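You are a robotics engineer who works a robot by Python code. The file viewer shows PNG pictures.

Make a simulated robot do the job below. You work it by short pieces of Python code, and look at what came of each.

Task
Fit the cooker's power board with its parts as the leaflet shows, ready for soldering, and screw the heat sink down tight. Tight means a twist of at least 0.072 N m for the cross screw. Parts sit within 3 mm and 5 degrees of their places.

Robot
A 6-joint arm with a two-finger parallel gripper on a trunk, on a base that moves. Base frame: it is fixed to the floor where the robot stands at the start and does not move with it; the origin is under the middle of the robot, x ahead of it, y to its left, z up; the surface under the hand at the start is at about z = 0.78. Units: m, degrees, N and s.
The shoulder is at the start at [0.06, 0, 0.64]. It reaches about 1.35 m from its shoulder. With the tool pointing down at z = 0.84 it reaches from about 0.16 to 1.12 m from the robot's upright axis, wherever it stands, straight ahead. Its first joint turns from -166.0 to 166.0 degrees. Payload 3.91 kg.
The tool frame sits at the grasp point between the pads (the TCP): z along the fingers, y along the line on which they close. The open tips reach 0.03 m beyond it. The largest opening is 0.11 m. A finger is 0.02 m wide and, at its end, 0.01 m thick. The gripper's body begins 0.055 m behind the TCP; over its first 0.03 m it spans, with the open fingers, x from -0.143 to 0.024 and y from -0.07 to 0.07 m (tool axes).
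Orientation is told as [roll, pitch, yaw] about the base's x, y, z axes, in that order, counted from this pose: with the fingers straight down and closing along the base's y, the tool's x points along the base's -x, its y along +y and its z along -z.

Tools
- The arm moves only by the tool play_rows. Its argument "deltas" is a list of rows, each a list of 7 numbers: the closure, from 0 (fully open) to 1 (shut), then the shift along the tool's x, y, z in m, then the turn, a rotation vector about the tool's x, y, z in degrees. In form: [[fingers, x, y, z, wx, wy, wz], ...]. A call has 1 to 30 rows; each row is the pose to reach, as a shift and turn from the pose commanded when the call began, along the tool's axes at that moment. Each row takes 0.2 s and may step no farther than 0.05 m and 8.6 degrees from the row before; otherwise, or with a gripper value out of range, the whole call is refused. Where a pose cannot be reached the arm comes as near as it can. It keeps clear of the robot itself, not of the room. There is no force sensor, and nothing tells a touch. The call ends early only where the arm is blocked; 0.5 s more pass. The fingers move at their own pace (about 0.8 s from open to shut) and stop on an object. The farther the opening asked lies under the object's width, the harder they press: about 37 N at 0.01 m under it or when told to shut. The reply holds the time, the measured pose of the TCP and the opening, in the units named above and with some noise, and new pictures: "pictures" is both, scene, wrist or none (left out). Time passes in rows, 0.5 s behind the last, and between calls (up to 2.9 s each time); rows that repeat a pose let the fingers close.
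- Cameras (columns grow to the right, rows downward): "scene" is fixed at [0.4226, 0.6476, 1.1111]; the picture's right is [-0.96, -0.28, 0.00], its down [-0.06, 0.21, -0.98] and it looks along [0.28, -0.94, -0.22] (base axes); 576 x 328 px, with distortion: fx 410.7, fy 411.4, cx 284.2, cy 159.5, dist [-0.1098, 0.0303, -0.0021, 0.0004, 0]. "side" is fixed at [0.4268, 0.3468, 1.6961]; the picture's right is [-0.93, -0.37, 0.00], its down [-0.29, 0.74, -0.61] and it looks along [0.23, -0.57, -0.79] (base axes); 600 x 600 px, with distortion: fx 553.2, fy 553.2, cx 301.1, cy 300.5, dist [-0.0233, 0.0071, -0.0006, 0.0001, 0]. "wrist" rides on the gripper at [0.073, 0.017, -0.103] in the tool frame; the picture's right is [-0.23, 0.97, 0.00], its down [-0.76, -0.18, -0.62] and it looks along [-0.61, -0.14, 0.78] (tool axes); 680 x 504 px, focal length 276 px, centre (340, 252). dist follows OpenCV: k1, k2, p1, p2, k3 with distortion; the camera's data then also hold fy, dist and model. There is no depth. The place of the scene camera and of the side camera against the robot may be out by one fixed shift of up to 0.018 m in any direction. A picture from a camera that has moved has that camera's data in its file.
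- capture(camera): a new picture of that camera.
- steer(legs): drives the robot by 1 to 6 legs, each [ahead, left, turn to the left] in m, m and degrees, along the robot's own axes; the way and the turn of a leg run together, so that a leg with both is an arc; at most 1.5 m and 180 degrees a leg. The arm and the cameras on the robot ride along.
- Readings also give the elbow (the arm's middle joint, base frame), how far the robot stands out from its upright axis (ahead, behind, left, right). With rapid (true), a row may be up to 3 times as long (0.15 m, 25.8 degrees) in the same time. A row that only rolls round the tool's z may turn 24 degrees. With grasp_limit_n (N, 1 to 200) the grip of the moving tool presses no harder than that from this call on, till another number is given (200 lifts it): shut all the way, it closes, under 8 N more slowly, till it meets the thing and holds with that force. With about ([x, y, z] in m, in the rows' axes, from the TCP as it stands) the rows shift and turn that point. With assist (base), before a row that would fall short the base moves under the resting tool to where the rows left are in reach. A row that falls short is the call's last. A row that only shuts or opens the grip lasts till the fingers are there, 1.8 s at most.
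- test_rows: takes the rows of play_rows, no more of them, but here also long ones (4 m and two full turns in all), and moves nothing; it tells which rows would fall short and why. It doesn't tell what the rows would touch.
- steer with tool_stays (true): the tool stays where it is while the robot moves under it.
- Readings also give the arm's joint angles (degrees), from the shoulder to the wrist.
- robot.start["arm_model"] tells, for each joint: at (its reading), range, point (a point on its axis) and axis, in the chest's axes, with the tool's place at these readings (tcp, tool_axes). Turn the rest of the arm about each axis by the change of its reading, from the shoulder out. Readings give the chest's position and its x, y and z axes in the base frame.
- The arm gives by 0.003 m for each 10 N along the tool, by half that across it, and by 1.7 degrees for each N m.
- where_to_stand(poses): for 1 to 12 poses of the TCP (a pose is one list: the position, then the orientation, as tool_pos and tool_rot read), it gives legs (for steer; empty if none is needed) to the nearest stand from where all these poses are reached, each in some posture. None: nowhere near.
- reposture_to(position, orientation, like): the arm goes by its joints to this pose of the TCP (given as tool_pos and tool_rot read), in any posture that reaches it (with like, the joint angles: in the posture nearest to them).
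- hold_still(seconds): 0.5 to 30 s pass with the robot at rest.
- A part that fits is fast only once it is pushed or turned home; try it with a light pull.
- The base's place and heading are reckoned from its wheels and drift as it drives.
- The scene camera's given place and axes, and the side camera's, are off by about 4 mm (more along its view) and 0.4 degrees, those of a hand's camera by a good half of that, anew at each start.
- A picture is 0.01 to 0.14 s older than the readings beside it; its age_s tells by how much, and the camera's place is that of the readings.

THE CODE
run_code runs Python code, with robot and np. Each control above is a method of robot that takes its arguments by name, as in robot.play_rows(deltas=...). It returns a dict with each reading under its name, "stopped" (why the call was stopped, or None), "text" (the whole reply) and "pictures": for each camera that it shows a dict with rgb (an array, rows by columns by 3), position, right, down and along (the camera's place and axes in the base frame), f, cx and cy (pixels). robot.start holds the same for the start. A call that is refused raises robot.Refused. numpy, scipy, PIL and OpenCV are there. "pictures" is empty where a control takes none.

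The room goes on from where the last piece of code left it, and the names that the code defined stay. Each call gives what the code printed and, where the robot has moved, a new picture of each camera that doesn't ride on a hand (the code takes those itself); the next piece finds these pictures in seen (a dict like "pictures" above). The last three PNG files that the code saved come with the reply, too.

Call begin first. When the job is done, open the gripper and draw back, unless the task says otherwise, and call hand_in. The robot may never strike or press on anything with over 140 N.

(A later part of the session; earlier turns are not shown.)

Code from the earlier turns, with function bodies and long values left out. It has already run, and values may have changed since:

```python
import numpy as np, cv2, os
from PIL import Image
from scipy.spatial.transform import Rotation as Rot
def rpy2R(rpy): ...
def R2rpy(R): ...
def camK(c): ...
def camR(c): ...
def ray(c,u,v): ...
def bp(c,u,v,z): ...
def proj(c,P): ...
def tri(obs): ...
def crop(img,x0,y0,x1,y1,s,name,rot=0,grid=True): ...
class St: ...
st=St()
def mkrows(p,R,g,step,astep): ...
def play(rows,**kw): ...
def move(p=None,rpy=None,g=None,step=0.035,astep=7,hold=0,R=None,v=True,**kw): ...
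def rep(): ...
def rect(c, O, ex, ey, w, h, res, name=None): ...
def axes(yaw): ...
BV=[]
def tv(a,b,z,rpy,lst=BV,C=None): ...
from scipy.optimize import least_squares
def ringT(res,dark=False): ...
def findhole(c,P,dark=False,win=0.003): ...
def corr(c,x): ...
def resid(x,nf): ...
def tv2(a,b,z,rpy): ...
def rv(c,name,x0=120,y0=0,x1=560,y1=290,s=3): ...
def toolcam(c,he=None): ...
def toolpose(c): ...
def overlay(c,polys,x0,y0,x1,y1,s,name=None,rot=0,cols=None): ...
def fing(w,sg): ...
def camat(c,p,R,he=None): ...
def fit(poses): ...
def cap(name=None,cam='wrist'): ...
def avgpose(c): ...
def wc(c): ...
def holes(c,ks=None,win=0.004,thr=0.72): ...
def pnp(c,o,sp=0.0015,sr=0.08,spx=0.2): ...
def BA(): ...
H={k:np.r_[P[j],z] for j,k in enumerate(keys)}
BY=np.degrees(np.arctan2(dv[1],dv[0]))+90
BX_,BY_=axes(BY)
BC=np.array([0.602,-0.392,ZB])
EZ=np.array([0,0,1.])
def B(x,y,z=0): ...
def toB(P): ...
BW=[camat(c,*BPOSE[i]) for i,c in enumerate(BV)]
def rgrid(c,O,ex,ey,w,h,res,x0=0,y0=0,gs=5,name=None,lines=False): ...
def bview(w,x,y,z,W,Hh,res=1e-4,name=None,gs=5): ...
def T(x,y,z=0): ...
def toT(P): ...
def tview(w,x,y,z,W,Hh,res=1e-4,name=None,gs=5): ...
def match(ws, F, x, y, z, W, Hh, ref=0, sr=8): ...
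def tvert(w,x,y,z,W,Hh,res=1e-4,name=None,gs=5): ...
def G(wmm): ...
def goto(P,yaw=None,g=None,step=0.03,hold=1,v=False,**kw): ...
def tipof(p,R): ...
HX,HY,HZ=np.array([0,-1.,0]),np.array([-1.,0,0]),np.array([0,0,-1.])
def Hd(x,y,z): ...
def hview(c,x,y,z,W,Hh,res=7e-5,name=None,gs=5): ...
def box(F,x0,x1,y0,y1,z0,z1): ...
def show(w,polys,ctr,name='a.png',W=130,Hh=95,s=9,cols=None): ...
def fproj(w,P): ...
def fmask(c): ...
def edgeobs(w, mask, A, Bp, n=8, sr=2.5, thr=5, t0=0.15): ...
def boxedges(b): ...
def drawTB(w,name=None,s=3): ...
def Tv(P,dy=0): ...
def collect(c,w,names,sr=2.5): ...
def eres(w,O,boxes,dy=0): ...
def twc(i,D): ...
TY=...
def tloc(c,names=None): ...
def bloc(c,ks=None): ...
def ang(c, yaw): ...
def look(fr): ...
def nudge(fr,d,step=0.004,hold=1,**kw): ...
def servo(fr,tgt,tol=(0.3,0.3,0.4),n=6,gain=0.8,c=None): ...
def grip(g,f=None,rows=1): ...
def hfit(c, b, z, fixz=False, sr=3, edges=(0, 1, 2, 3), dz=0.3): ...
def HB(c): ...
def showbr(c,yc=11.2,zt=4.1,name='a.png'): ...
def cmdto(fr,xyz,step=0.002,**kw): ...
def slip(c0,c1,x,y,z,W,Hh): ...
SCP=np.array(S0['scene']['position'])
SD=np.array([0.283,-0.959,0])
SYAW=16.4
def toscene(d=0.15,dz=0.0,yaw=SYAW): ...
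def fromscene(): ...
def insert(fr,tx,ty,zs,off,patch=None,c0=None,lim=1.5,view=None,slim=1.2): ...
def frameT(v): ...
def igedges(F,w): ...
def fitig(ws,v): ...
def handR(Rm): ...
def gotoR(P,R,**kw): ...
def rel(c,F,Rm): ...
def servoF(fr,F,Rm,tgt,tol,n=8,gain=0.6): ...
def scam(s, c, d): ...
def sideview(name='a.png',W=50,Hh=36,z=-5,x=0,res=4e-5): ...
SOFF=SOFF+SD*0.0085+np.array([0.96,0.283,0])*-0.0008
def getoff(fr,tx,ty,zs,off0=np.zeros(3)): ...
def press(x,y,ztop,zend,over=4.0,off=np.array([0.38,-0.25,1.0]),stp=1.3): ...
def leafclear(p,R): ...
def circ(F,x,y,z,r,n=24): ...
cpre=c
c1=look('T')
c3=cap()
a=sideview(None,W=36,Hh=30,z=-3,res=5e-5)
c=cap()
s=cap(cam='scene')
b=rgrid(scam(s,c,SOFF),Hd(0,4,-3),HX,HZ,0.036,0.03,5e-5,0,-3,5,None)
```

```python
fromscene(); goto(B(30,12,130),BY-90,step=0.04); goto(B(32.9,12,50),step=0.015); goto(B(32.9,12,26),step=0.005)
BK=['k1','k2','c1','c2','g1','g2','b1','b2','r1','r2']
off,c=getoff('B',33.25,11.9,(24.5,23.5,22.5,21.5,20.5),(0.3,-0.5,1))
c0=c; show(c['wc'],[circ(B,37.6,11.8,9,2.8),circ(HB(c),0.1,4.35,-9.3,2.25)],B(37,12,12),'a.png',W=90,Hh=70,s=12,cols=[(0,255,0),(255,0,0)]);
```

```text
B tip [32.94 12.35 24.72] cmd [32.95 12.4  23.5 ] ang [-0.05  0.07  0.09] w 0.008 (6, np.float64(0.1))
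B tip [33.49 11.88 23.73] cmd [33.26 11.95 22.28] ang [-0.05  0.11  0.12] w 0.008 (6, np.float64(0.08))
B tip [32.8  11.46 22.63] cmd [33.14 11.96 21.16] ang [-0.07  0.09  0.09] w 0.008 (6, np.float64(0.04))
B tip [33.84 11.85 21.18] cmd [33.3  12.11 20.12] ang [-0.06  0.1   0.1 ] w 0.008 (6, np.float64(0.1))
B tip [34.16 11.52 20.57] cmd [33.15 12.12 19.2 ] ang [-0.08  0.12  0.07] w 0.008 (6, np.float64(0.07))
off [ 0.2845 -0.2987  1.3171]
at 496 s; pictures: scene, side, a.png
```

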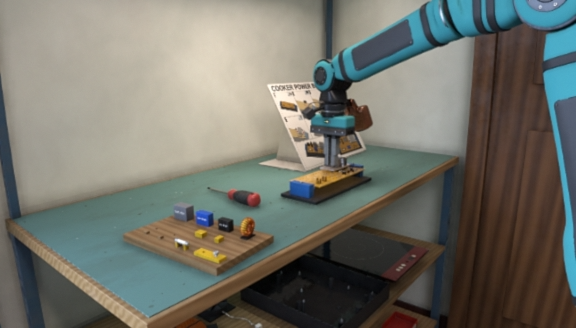

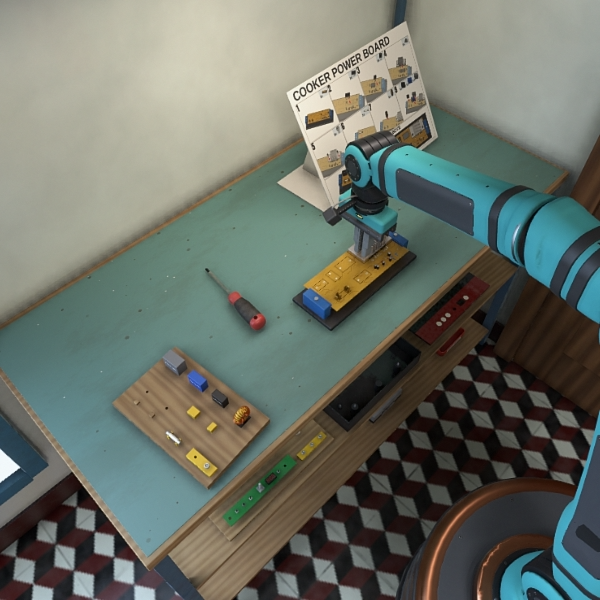

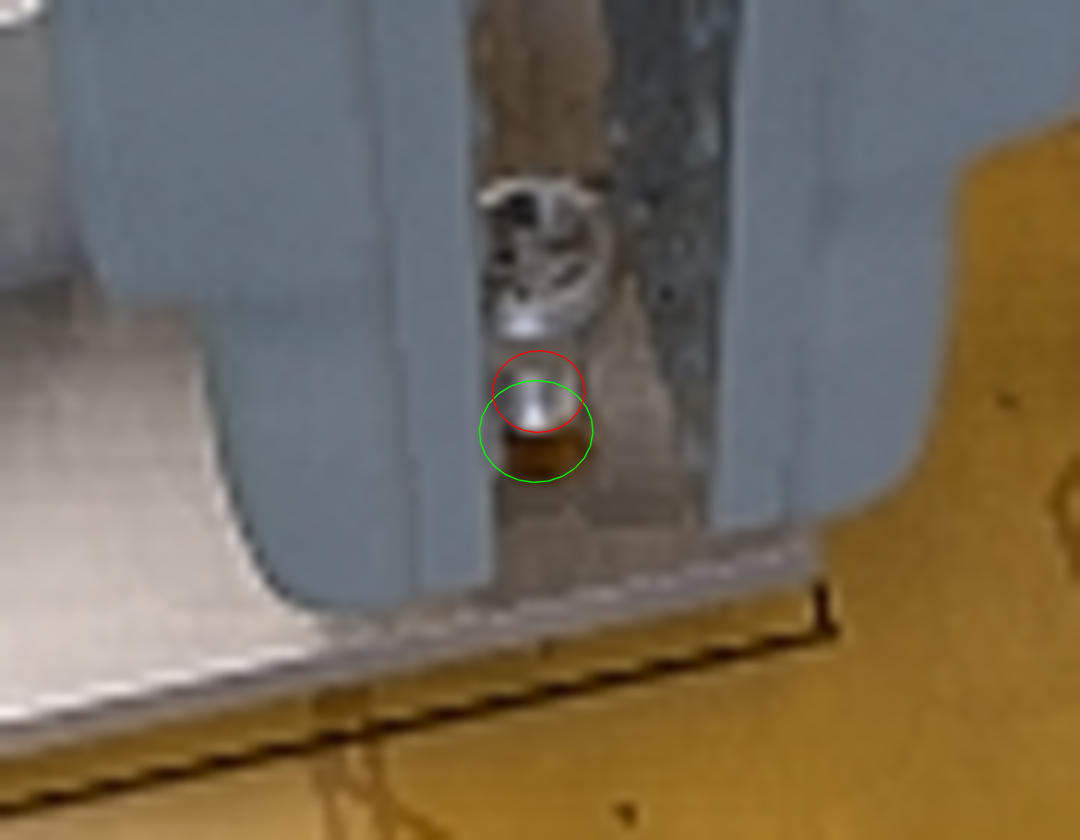

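```python
off[0]=0.4
c=insert('B',33.25,11.9,(19.4,18.3,17.2,16.1,15.0,14.0,13.0),off,(1,4,3,6,9),c0,lim=1.3)
show(c['wc'],[circ(B,37.6,11.8,9,2.8),circ(HB(c),0.1,4.35,4.3,3.5)],B(37,12,12),'a.png',W=90,Hh=70,s=12,cols=[(0,255,0),(255,0,0)]);
```

```text
B tip [33.05 11.39 19.12] cmd [32.85 12.2  18.08] ang [-0.04  0.09  0.08] w 0.008 (6, np.float64(0.08))
   slip [ 0.   -0.    0.98]
B tip [33.14 11.52 18.06] cmd [32.85 12.2  16.98] ang [-0.05  0.12  0.11] w 0.008 (6, np.float64(0.09))
   slip [ 0.   -0.    0.97]
B tip [32.84 11.97 17.46] cmd [32.85 12.2  15.88] ang [-0.07  0.08  0.07] w 0.008 (6, np.float64(0.07))
   slip [ 0.   -0.    0.98]
B tip [33.15 11.71 16.97] cmd [32.85 12.2  14.78] ang [-0.07  0.09  0.07] w 0.008 (6, np.float64(0.07))
   slip [ 0.   -0.    0.99]
B tip [33.2  12.01 14.81] cmd [32.85 12.2  13.68] ang [-0.07  0.12  0.07] w 0.008 (6, np.float64(0.09))
   slip [ 0.   -0.    0.98]
B tip [32.69 11.72 13.77] cmd [32.85 12.2  12.68] ang [-0.02  0.11  0.08] w 0.008 (6, np.float64(0.04))
   slip [ 0.   -0.    0.99]
B tip [32.9  11.53 13.15] cmd [32.85 12.2  11.68] ang [-0.07  0.1   0.09] w 0.008 (6, np.float64(0.06))
   slip [ 0.   -0.    0.98]
at 504 s; pictures: scene, side, a.png
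```

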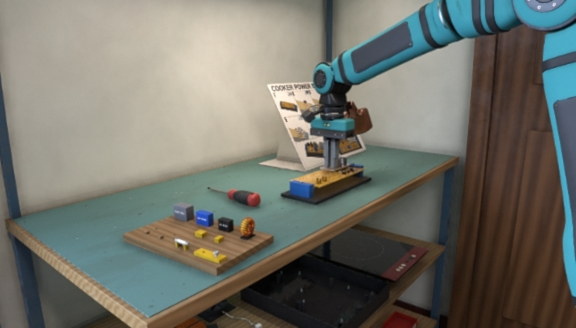

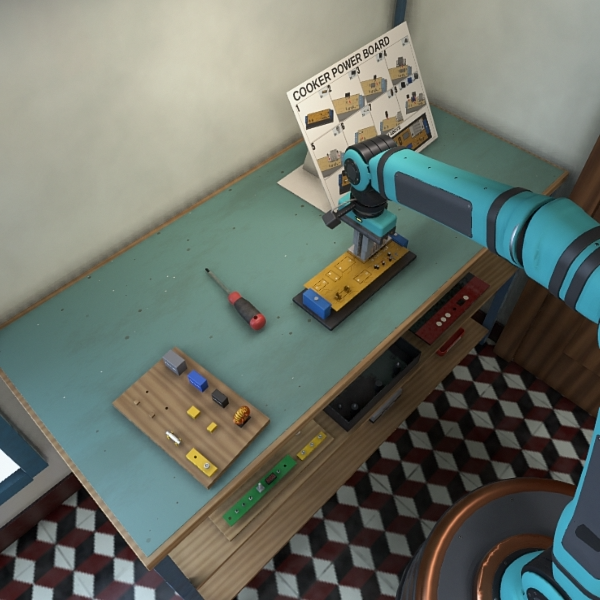

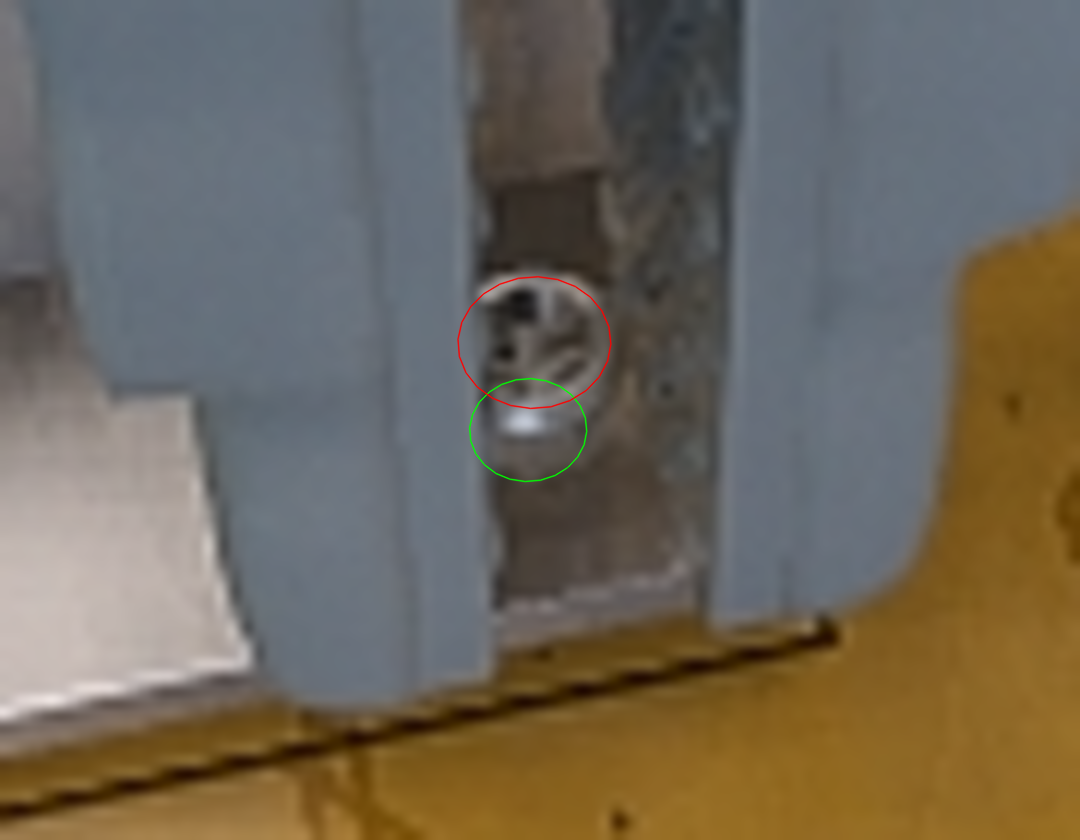

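```python
c=insert('B',33.3,11.95,(12.1,11.2,10.3,9.5),off,(1,4,3,6,9),c0,lim=1.3)
show(c['wc'],[circ(B,37.6,11.8,9,2.8),circ(HB(c),0.1,4.35,4.3,3.5)],B(37,12,12),'a.png',W=90,Hh=70,s=12,cols=[(0,255,0),(255,0,0)]);
```

```text
B tip [33.   11.85 11.96] cmd [32.9  12.25 10.78] ang [-0.04  0.14  0.1 ] w 0.008 (6, np.float64(0.05))
   slip [-0.05 -0.05  0.95]
B tip [32.98 11.86 12.  ] cmd [32.9  12.25  9.88] ang [-0.05  0.18  0.09] w 0.008 (6, np.float64(0.05))
   slip [ 0.   -0.05  0.95]
B tip [32.99 11.83 11.88] cmd [32.9  12.25  8.98] ang [-0.04  0.18  0.08] w 0.008 (6, np.float64(0.04))
   slip [-0.05 -0.1   0.95]
blocked
at 508 s; pictures: scene, side, a.png
```

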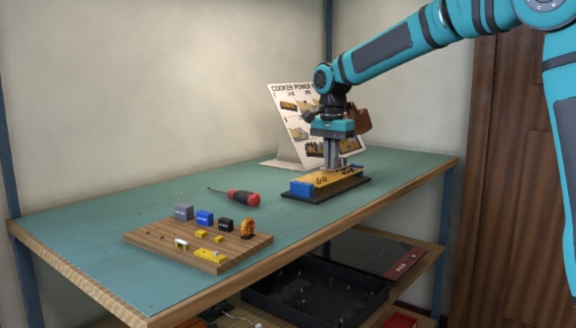

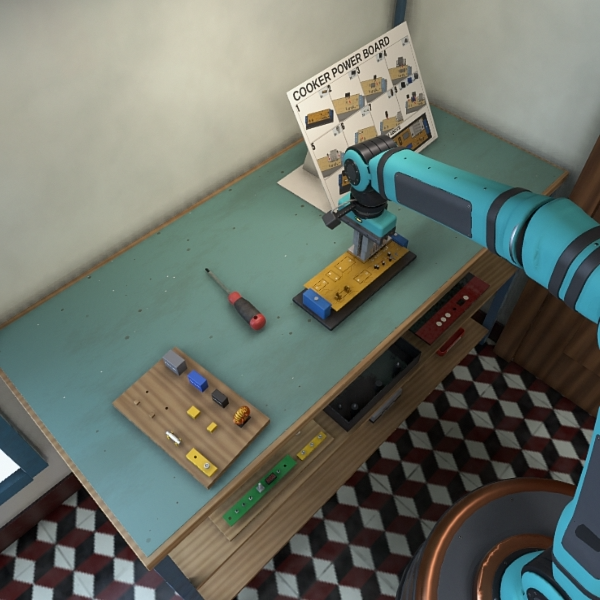

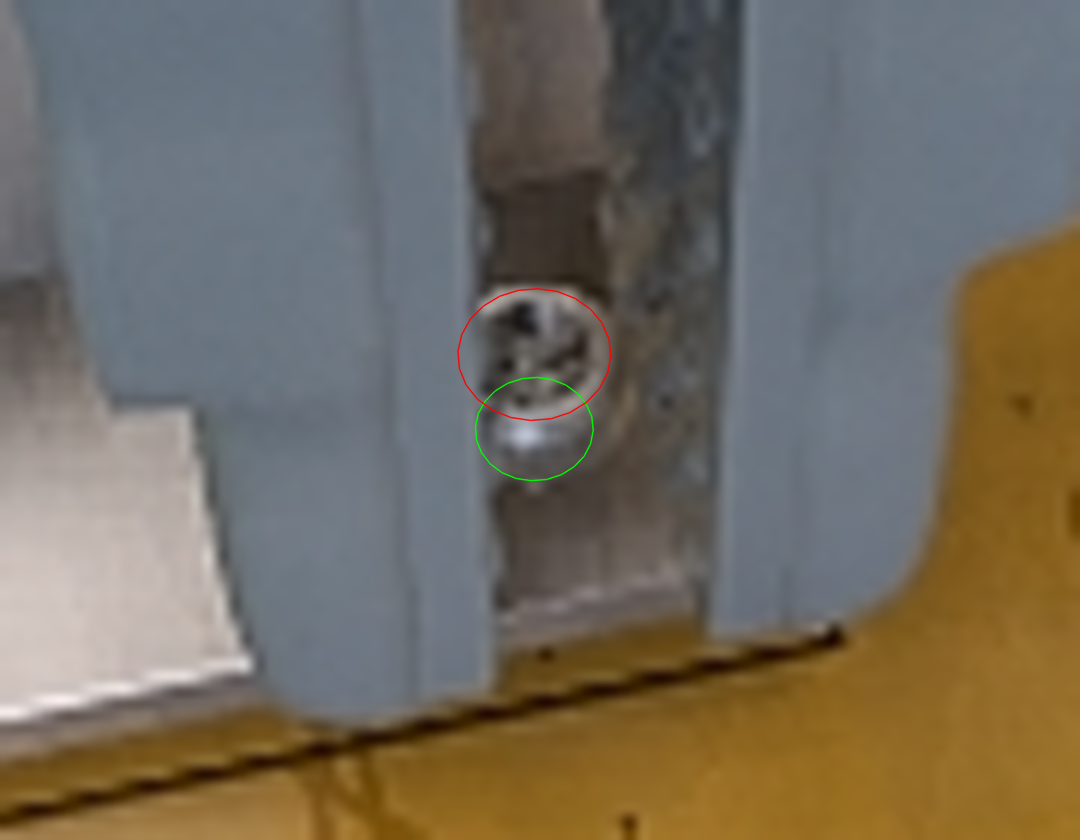

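```python
def twist(pt,deg,dz=0,astep=4,hold=0,g=None):
    # turn about the tool-z-parallel axis through tool point pt; +deg = clockwise from above
    n=int(np.ceil(abs(deg)/astep)); pt=np.array(pt,float); g=st.g if g is None else g
    done=0
    while done<n:
        m=min(n-done,28); rows=[]
        for i in range(1,m+1):
            a=deg*i/n; Rz=Rot.from_euler('z',a,degrees=True).as_matrix()
            rows.append([g,*(pt-Rz@pt+[0,0,dz*1e-3*i/n]),0,0,a])
        done+=m
        if done==n: rows+=[rows[-1]]*hold
        play(rows)
cmdto('B',np.array([33.05,11.85,11.0])-off)
twist(Hd(0.1,4.35,0),20,dz=0.1); c=look('B')
nudge('B',(0,0,0.8)); grip(G(15)); nudge('B',(0,0,10),step=0.002); nudge('B',(-3,0,25),step=0.008)
goto(B(30,12,50),BY-90,g=G(60),step=0.01,hold=3); c=look('B')
show(c['wc'],[circ(B,37.6,11.8,16.3,3.5)],B(37,12,12),'a.png',W=60,Hh=50,s=16)
goto(B(30,12,110)); goto(T(91.6,-60.5,110),TY,g=G(19),step=0.035); goto(T(91.6,-60.5,45),step=0.012); goto(T(91.8,-60.5,23),step=0.004)
c=look('T')
show(c['wc'],[circ(T,92.5,-54.7,16.3,4.5)],T(90,-55,14),'b.png');
```

```text
B tip [33.36 13.41 11.85] cmd [32.95 13.63  9.58] ang [  0.08   0.16 -19.93] w 0.008 (6, np.float64(0.04))
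width 0.0149
B tip [30.25 11.94 51.45] cmd [30. 12. 50.] ang [ 0.   -0.02 -0.1 ] w 0.0597 (8, np.float64(0.07))
T tip [ 93.2  -58.61  22.97] cmd [ 91.8 -60.5  23. ] ang [ 0.02 -0.03 -0.16] w 0.0184 (12, 0.05)
at 525 s; pictures: scene, side, a.png, b.png
```

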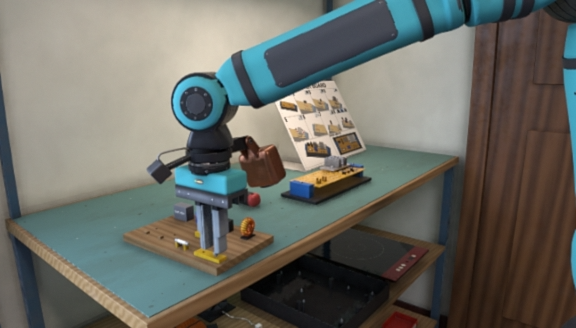

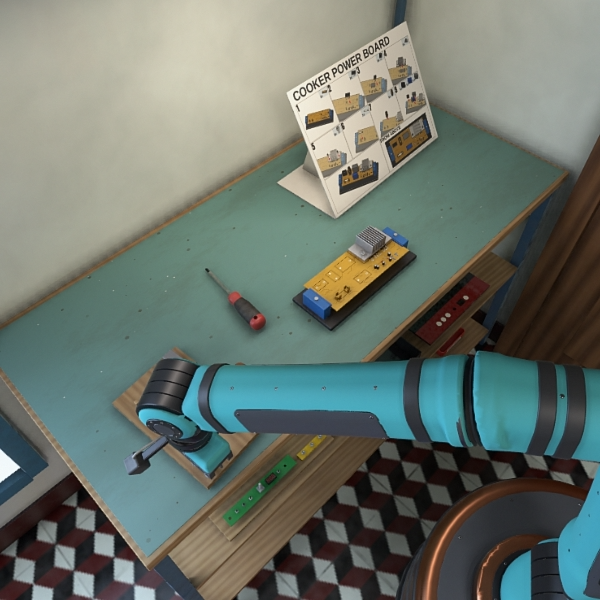

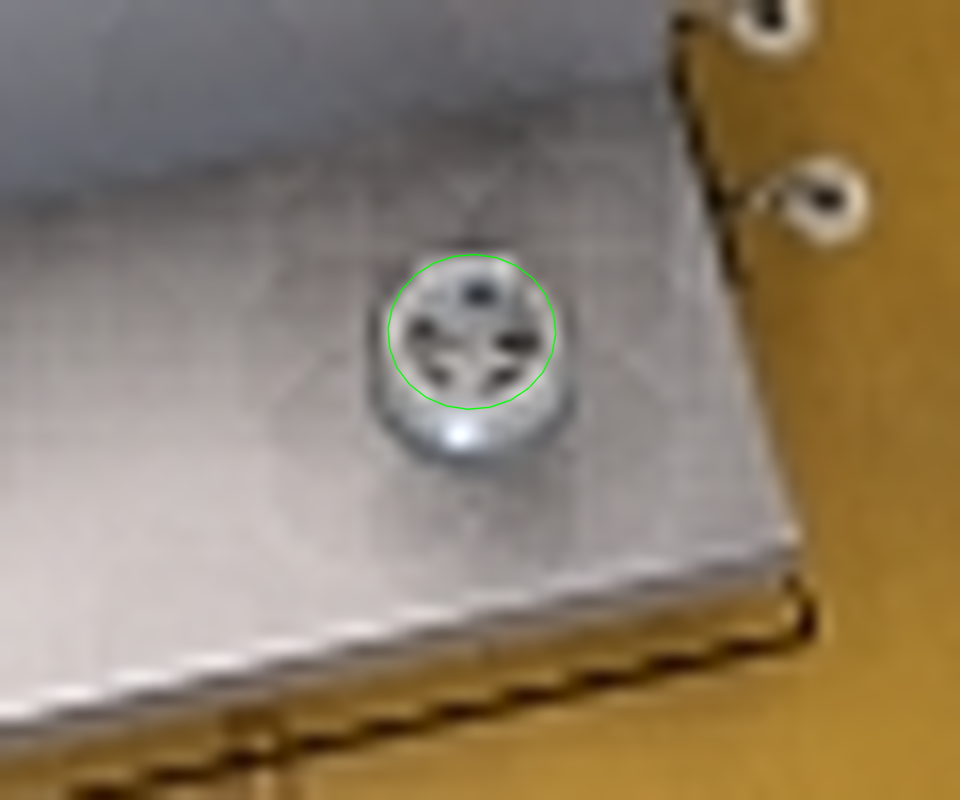

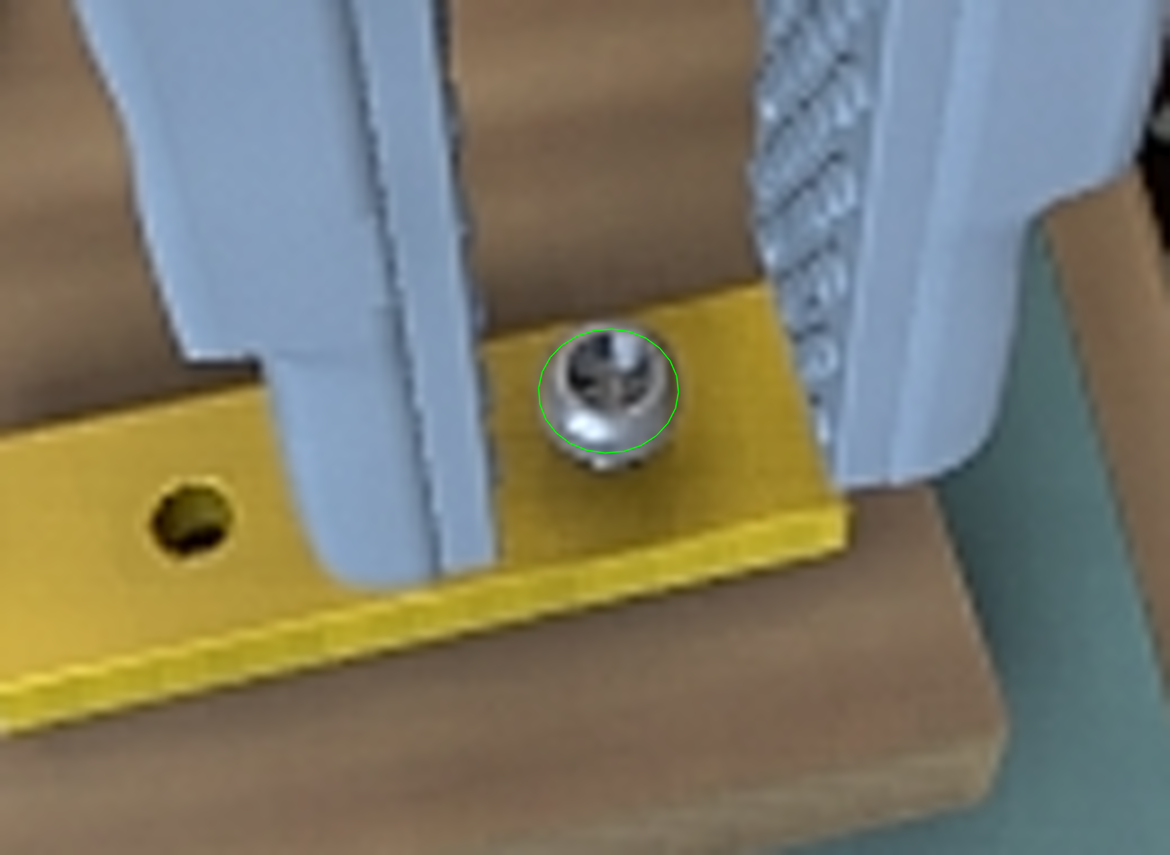

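```python
nudge('T',(-0.6,0,-9.3),step=0.002)
c=servo('T',(92.25,-58.5,13.0),tol=(0.3,0.8,0.5),gain=0.6)
cpre=c; grip(1,15); c=look('T'); zs=c['tip'][2]
nudge('T',(0,0,3),step=0.001); c1=look('T'); nudge('T',(0,0,6),step=0.0015); c2=look('T'); nudge('T',(0,0,20),step=0.005)
c4=cap(); print(c4['w'],slip(c3,c4,1,5,3,5,7))
Image.fromarray(np.hstack([hview(x,0,2,3,24,30,6e-5) for x in (cpre,c,c4,c3)])).save('a.png')
goto(T(92,-59,110),step=0.02)
toscene(0.15,-0.008)
sideview('b.png',W=36,Hh=30,z=-3,res=5e-5);
```

```text
T tip [ 92.31 -58.47  13.9 ] cmd [ 91.2 -60.5  13.7] ang [ 0.06 -0.03 -0.19] w 0.0184 (8, 0.02)
T tip [ 92.22 -58.99  13.48] cmd [ 91.16 -60.52  13.16] ang [ 0.06 -0.03 -0.2 ] w 0.0184 (8, 0.04)
width 0.0081
T tip [ 92.27 -58.9   13.7 ] cmd [ 91.16 -60.52  13.16] ang [ 0.18 -0.11  0.05] w 0.0081 (7, 0.04)
T tip [ 92.02 -59.21  16.29] cmd [ 91.16 -60.52  16.16] ang [ 0.15 -0.13  0.05] w 0.0081 (7, 0.05)
T tip [ 91.11 -59.21  22.54] cmd [ 91.16 -60.52  22.16] ang [ 0.11 -0.18  0.08] w 0.0081 (11, 0.09)
0.0081 [-0.05  0.1   0.84]
at 546 s; pictures: scene, side, a.png, b.png
```

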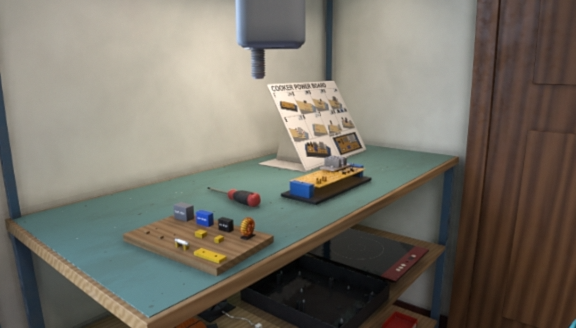

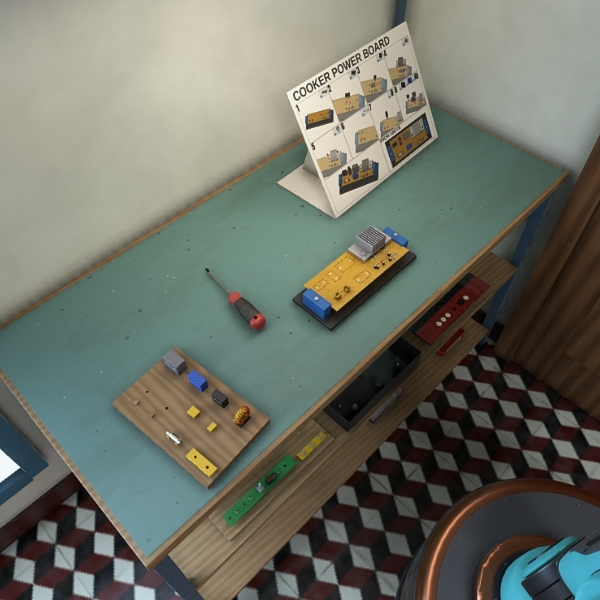

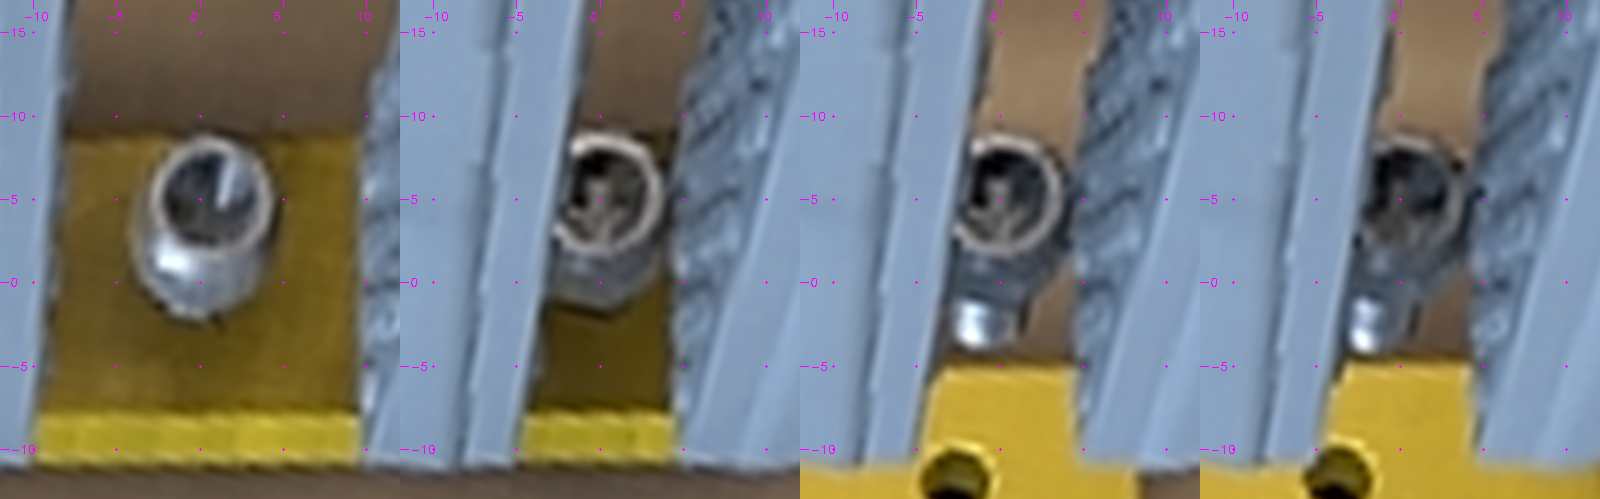

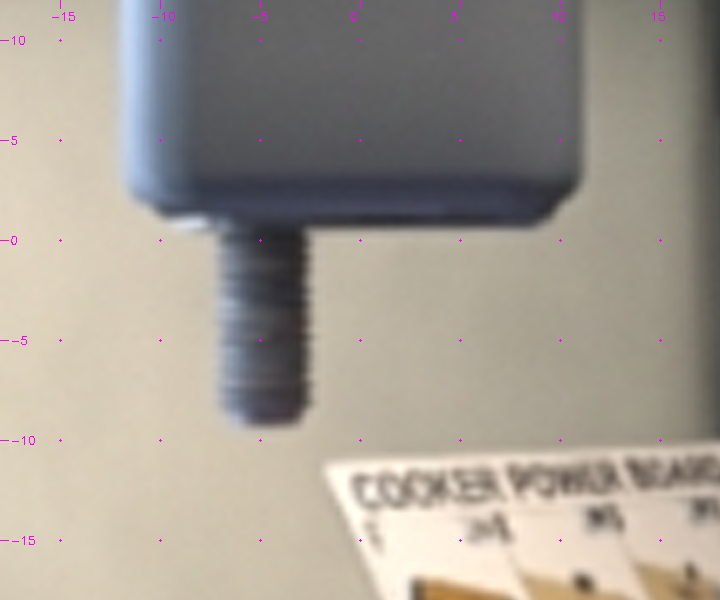

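```python
def Bv(P): P=np.asarray(P,float); return BC+(P[...,0:1]*BX_+P[...,1:2]*BY_+P[...,2:3]*EZ)*1e-3
def circfit(views,x,y,z,r,fixz=None,fixr=False,sr=2.5,F=None):
    F=F or Bv; v=np.array([x,y,z,r],float); A=np.linspace(0,2*np.pi,25)[:-1]
    pt=lambda v,a: F([v[0]+v[3]*np.cos(a),v[1]+v[3]*np.sin(a),v[2]])
    for it in range(3):
        O=[]
        for w,mask,far in views:
            cp=(toB if F is Bv else toT)(w['position'])
            for a in A:
                if far and (cp[0]-v[0])*np.cos(a)+(cp[1]-v[1])*np.sin(a)>0: continue
                for t,u,n_ in edgeobs(w,mask,pt(v,a-0.01),pt(v,a+0.01),n=1,sr=sr if it==0 else 1.5,t0=0.5): O.append((w,a,u,n_))
        s=least_squares(lambda q:np.r_[[(fproj(w,pt(q,a))-u)@n_/0.3 for w,a,u,n_ in O],(q[2]-z)/(0.01 if fixz else 3),(q[3]-r)/(0.01 if fixr else 1)],v,loss='cauchy'); v=s.x
    return v,len(O)
Image.fromarray(np.hstack([bview(BW[i],128,0,5,50,110,1.3e-4,gs=10) for i in (1,19,20,5)])).save('a.png')
```

```text
at 546 s; pictures: a.png
```

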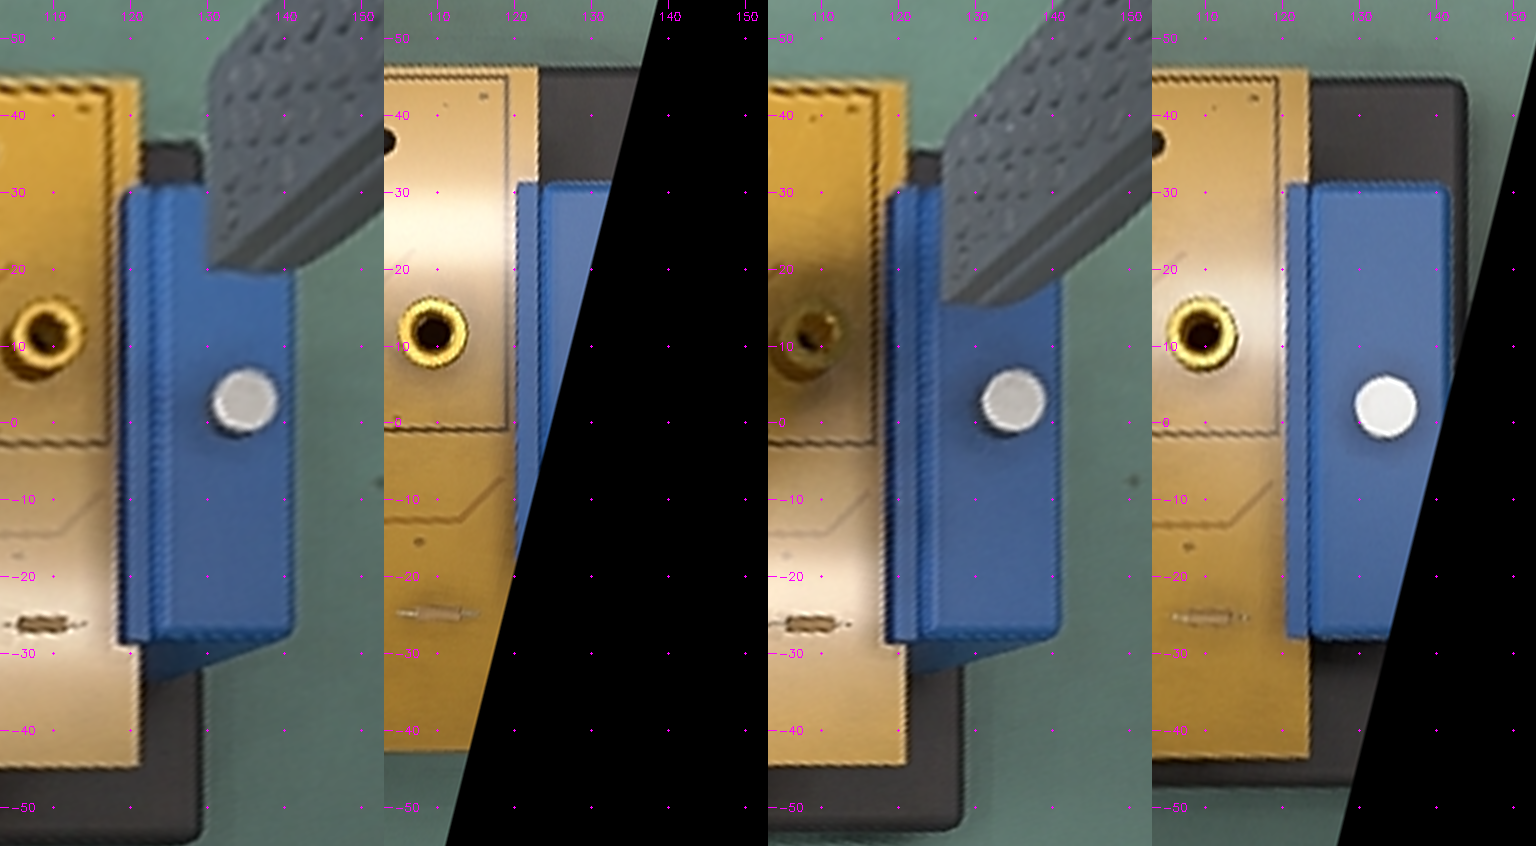

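```python
MK=[fmask(c) for c in BV]
KN,n=circfit([(BW[i],MK[i],True) for i in range(len(BV)) if i not in (13,14,18)],133.5,2,8,4); print(KN,n)
def linefit(A,Bq,axis,views):
    A=np.array(A,float);Bq=np.array(Bq,float); d=0; e=np.eye(3)[axis]
    for it in range(3):
        O=[(w,*o) for w,m in views for o in edgeobs(w,m,Bv(A+d*e),Bv(Bq+d*e),n=8,sr=2.5 if it==0 else 1.5,t0=0.05)]
        s=least_squares(lambda q:np.array([(fproj(w,Bv(A*(1-t)+Bq*t+q[0]*e))-u)@n_/0.3 for w,t,u,n_ in O]),[d],loss='cauchy'); d=s.x[0]
    print(A+d*e,Bq+d*e,len(O),np.median(np.abs(s.fun))*0.3); return A+d*e,Bq+d*e
VW=[(BW[i],MK[i]) for i in range(len(BV))]
infront=lambda w: toB(w['position'])
BE={}
BE['front']=linefit((60,-44.2,0),(122,-44.2,0),1,[v for v in VW if infront(v[0])[1]>-44])
BE['rear']=linefit((-95,47.5,0),(122,47.5,0),1,[v for v in VW if infront(v[0])[1]<47])
BE['rightF']=linefit((123.4,-43,0),(123.4,-31,0),0,[v for v in VW if infront(v[0])[0]<150])
BE['rightR']=(np.array([BE['rightF'][0][0],34,0]),np.array([BE['rightF'][0][0],46,0]))
BE['rear']=(np.array([119.5,BE['rear'][0][1],0]),np.array([123,BE['rear'][0][1],0]))
def bloc(c,ks=None):
    o=holes(c,ks or BK); p0,R0_=avgpose(c); mask=fmask(c)
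    f=lambda x: camat(c,p0+x[:3]*1e-3,Rot.from_rotvec(x[3:]*1e-3).as_matrix()@R0_)
    P=np.array([H[k] for k in o]).reshape(-1,3); U=np.array(list(o.values())).reshape(-1,2); x=np.zeros(6); EP=np.zeros((0,3)); EU=np.zeros((0,2)); EN=np.zeros((0,2))
    for it in range(3 if st.edges else 1):
        if st.edges:
            w=f(x); L=[]; sr=3 if it==0 else 1.5
            for nm in st.edges:
                if nm=='knob':
                    cp=toB(w['position'])
                    for a in np.linspace(0,2*np.pi,17)[:-1]:
                        if (cp[0]-KN[0])*np.cos(a)+(cp[1]-KN[1])*np.sin(a)>20: continue
                        pt=lambda a: B(KN[0]+KN[3]*np.cos(a),KN[1]+KN[3]*np.sin(a),KN[2])
                        L+=[(pt(a),u,n_) for t,u,n_ in edgeobs(w,mask,pt(a-.01),pt(a+.01),n=1,sr=sr,t0=0.5)]
                else:
                    A,Bq=Bv(BE[nm][0]),Bv(BE[nm][1]); n=int(np.clip(np.linalg.norm(A-Bq)/0.004,2,10))
                    L+=[(A*(1-t)+Bq*t,u,n_) for t,u,n_ in edgeobs(w,mask,A,Bq,n=n,sr=sr,t0=0.1)]
            if L: EP,EU,EN=[np.array(q) for q in zip(*L)]
        def res(x):
            w=f(x); return np.r_[(fproj(w,P)-U).ravel()/0.2,((fproj(w,EP)-EU)*EN).sum(1)/0.4,x[:3]/0.8,np.degrees(x[3:]*1e-3)/0.07]
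        s=least_squares(res,x,loss='soft_l1' if not st.edges else 'cauchy',f_scale=2); x=s.x
    c['p']=p0+x[:3]*1e-3; c['R']=Rot.from_rotvec(x[3:]*1e-3).as_matrix()@R0_
    c['q']=(len(o),len(EP),round(float(np.median(np.abs(s.fun[:-6]))),2) if len(s.fun)>6 else None); return f(x)
st.edges=['knob','front','rear','rightF','rightR']
fromscene(); goto(B(114,12,130),BY+90,step=0.04); goto(B(113.5,12,50),step=0.015); goto(B(113.5,12,26),step=0.005)
BK=['t1','t2','t3','r1','r2','r3','r4']
off,c=getoff('B',113.8,11.6,(24.5,23.5,22.5,21.5,20.5),(0.3,-0.5,1))
c0=c; show(c['wc'],[circ(B,109.5,11.8,9,2.8),circ(HB(c),0.2,4.3,-9.4,2.25),circ(B,*KN)]+[[Bv(a),Bv(b)] for a,b in BE.values()],B(110,0,5),'a.png',W=200,Hh=130,s=7,cols=[(0,255,0),(255,0,0)]+[(0,255,255)]*9);
```

```text
[133.3705   1.8546   7.9911   3.7317] 150
[ 60.     -44.1718   0.    ] [122.     -44.1718   0.    ] 51 0.07157127462149683
[-95.      47.8007   0.    ] [122.      47.8007   0.    ] 130 0.1359848473698663
[123.5036 -43.       0.    ] [123.5036 -31.       0.    ] 106 0.05424616008587201
B tip [114.52  11.3   25.25] cmd [113.5  12.1  23.5] ang [-0.01 -0.19 -0.03] w 0.0081 (0, 26, 0.41)
B tip [114.    12.18  24.18] cmd [112.78  12.4   21.75] ang [-0.02 -0.21 -0.05] w 0.0081 (1, 26, 0.49)
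B tip [114.26  11.84  22.15] cmd [112.68  12.11  20.41] ang [ 0.03 -0.17 -0.01] w 0.0081 (1, 25, 0.36)
B tip [113.75  10.9   21.55] cmd [112.53  12.03  19.53] ang [-0.   -0.19 -0.03] w 0.0081 (1, 26, 0.34)
B tip [113.57  11.44  21.3 ] cmd [112.54  12.21  18.51] ang [-0.01 -0.19 -0.05] w 0.0081 (0, 26, 0.5)
off [ 1.214  -0.6393  2.1471]
at 563 s; pictures: scene, side, a.png
```

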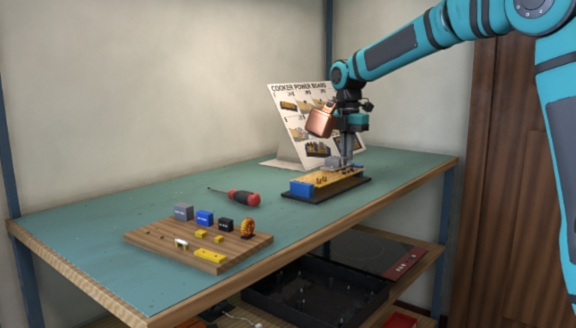

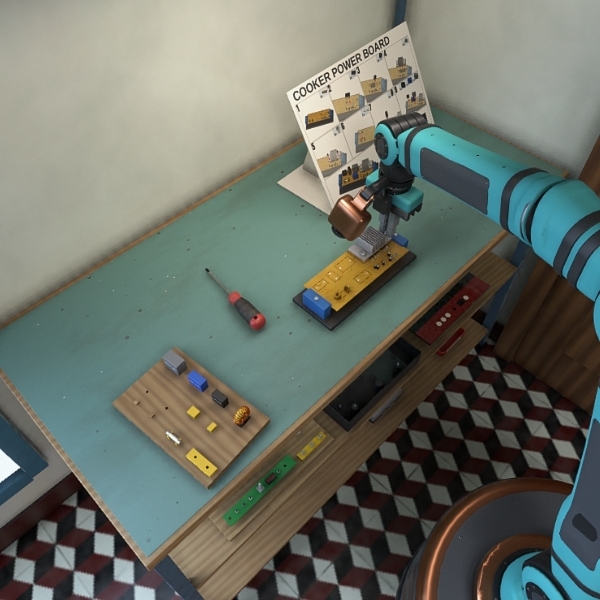

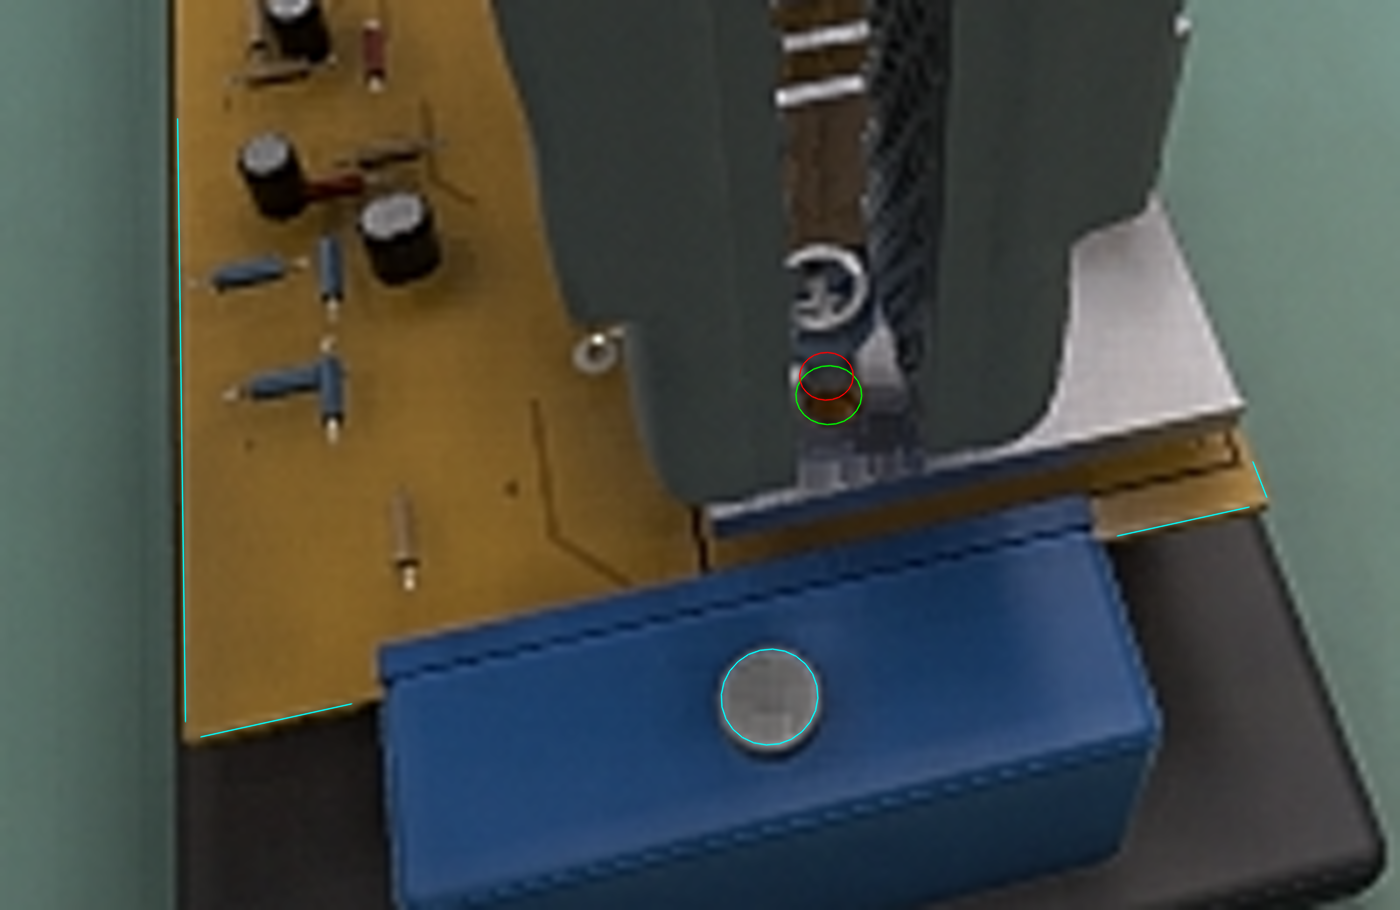

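```python
off=np.array([0.9,-0.6,2.0])
c=insert('B',114.05,11.6,(20.2,19.1,18.0,16.9,15.8,14.7,13.6,12.6,11.7,10.8),off,(1,4,3,6,9),c0,lim=1.4)
show(c['wc'],[circ(B,109.5,11.8,9,2.8),circ(HB(c),0.1,4.35,4.3,3.5)],B(110,12,12),'a.png',W=90,Hh=70,s=12,cols=[(0,255,0),(255,0,0)]);
```

```text
B tip [114.63  11.78  20.57] cmd [113.15  12.2   18.2 ] ang [-0.03 -0.16 -0.02] w 0.0081 (1, 25, 0.55)
   slip [-0.05 -0.    0.98]
B tip [114.33  12.21  20.04] cmd [113.15  12.2   17.1 ] ang [-0.02 -0.17 -0.02] w 0.0081 (0, 25, 0.28)
   slip [-0.05 -0.    0.98]
B tip [113.91  11.35  18.56] cmd [113.15  12.2   16.  ] ang [ 0.03 -0.19 -0.05] w 0.0081 (0, 26, 0.46)
   slip [ 0.   -0.    0.98]
B tip [113.97  11.4   17.53] cmd [113.15  12.2   14.9 ] ang [-0.   -0.17  0.02] w 0.0081 (0, 26, 0.48)
   slip [ 0.   -0.    0.97]
B tip [113.91  11.47  16.17] cmd [113.15  12.2   13.8 ] ang [-0.01 -0.17 -0.02] w 0.0081 (0, 25, 0.53)
   slip [ 0.   -0.    0.94]
B tip [114.31  11.61  16.01] cmd [113.15  12.2   12.7 ] ang [ 0.   -0.18  0.  ] w 0.0081 (0, 26, 0.41)
   slip [ 0.  -0.   0.9]
B tip [114.06  11.89  14.87] cmd [113.15  12.2   11.6 ] ang [-0.01 -0.13 -0.02] w 0.0081 (0, 26, 0.51)
   slip [ 0.   -0.    0.92]
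B tip [114.17  11.69  12.4 ] cmd [113.15  12.2   10.6 ] ang [-0.05  0.1  -0.06] w 0.008 (0, 25, 0.56)
   slip [-0.15 -0.5   0.74]
B tip [114.28  11.6   12.66] cmd [113.15  12.2    9.7 ] ang [-0.05  0.12 -0.04] w 0.008 (0, 25, 0.32)
   slip [-0.1  -0.45  0.67]
B tip [114.28  11.59  12.67] cmd [113.15  12.2    8.8 ] ang [-0.04  0.12 -0.04] w 0.008 (0, 25, 0.33)
   slip [-0.1  -0.45  0.68]
blocked
at 573 s; pictures: scene, side, a.png
```

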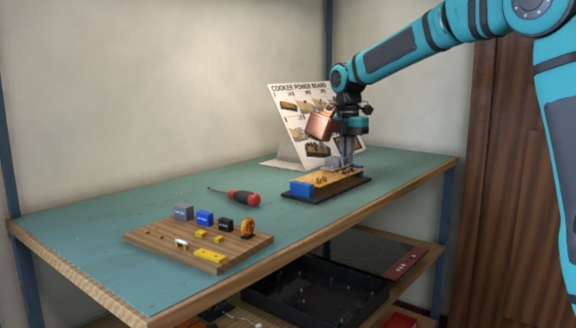

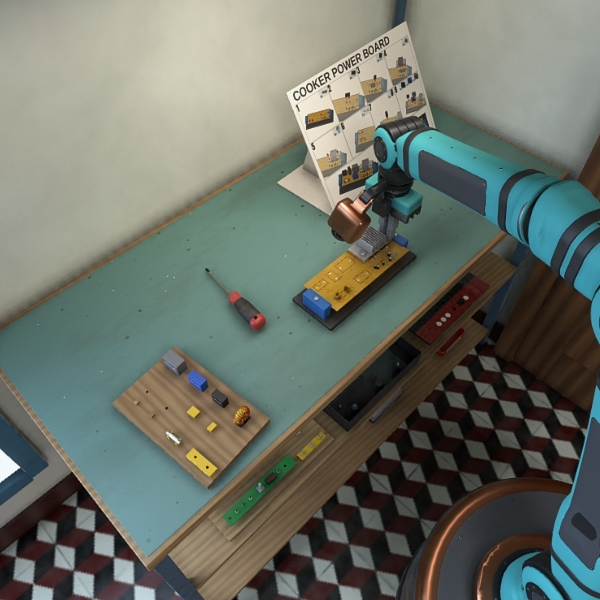

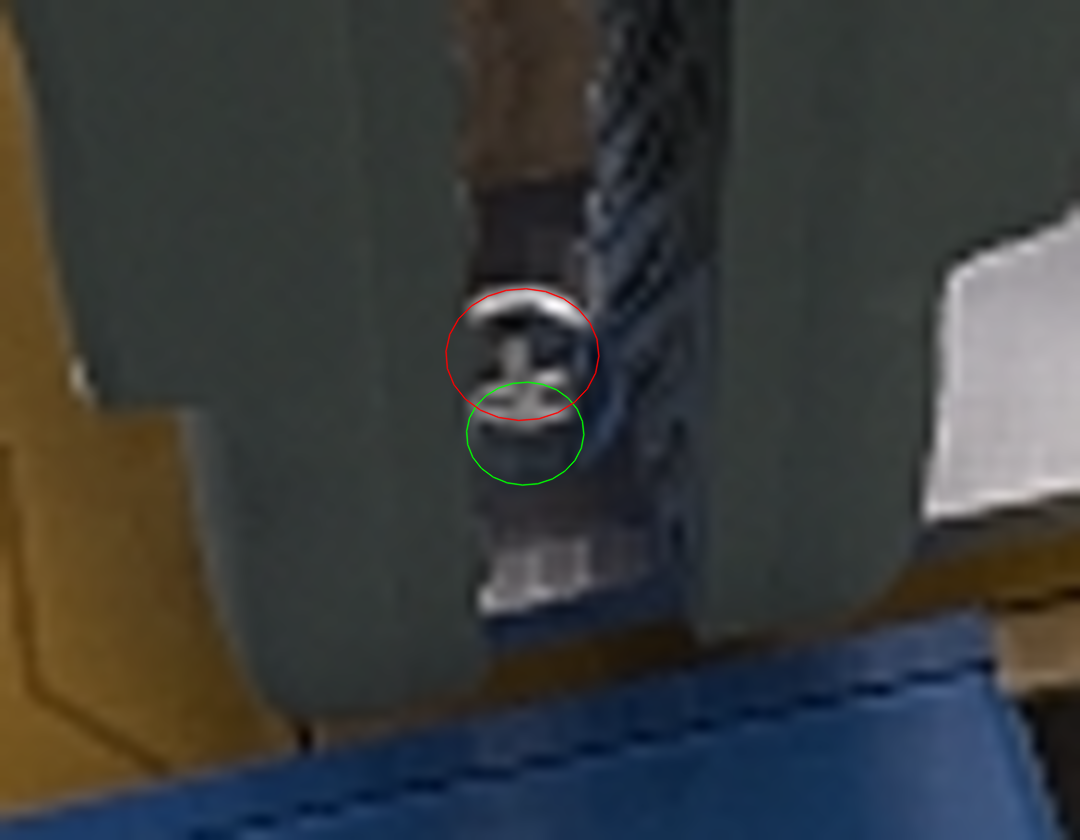

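```python
cmdto('B',(113.25,12.2,9.7))
twist(Hd(0.1,4.3,0),20,dz=0.1); c=look('B')
nudge('B',(0,0,0.8)); grip(G(15)); nudge('B',(0,0,10),step=0.002); nudge('B',(3,0,30),step=0.008)
BK=['k1','k2','c1','c2','g1','g2','b1','b2','t1','t2','t3','r1','r2','r3','r4']; st.edges=[]
goto(B(100,0,60),BY+30,g=0,step=0.02); goto(B(88,5,48),BY,step=0.01,hold=3); c=look('B'); cA=c
show(c['wc'],[circ(B,37.6,11.8,16.3,3.5),circ(B,109.5,11.8,16.3,3.5)],B(73,12,12),'a.png',W=190,Hh=110,s=7);
```

```text
B tip [113.71  10.15  11.75] cmd [112.96  10.74   9.6 ] ang [ -0.02   0.13 -20.1 ] w 0.008 (0, 25, 0.35)
width 0.0149
B tip [88.75  5.82 48.92] cmd [88.  5. 48.] ang [-0.07 -0.06  0.07] w 0.1099 (11, 0, 0.18)
at 584 s; pictures: scene, side, a.png
```

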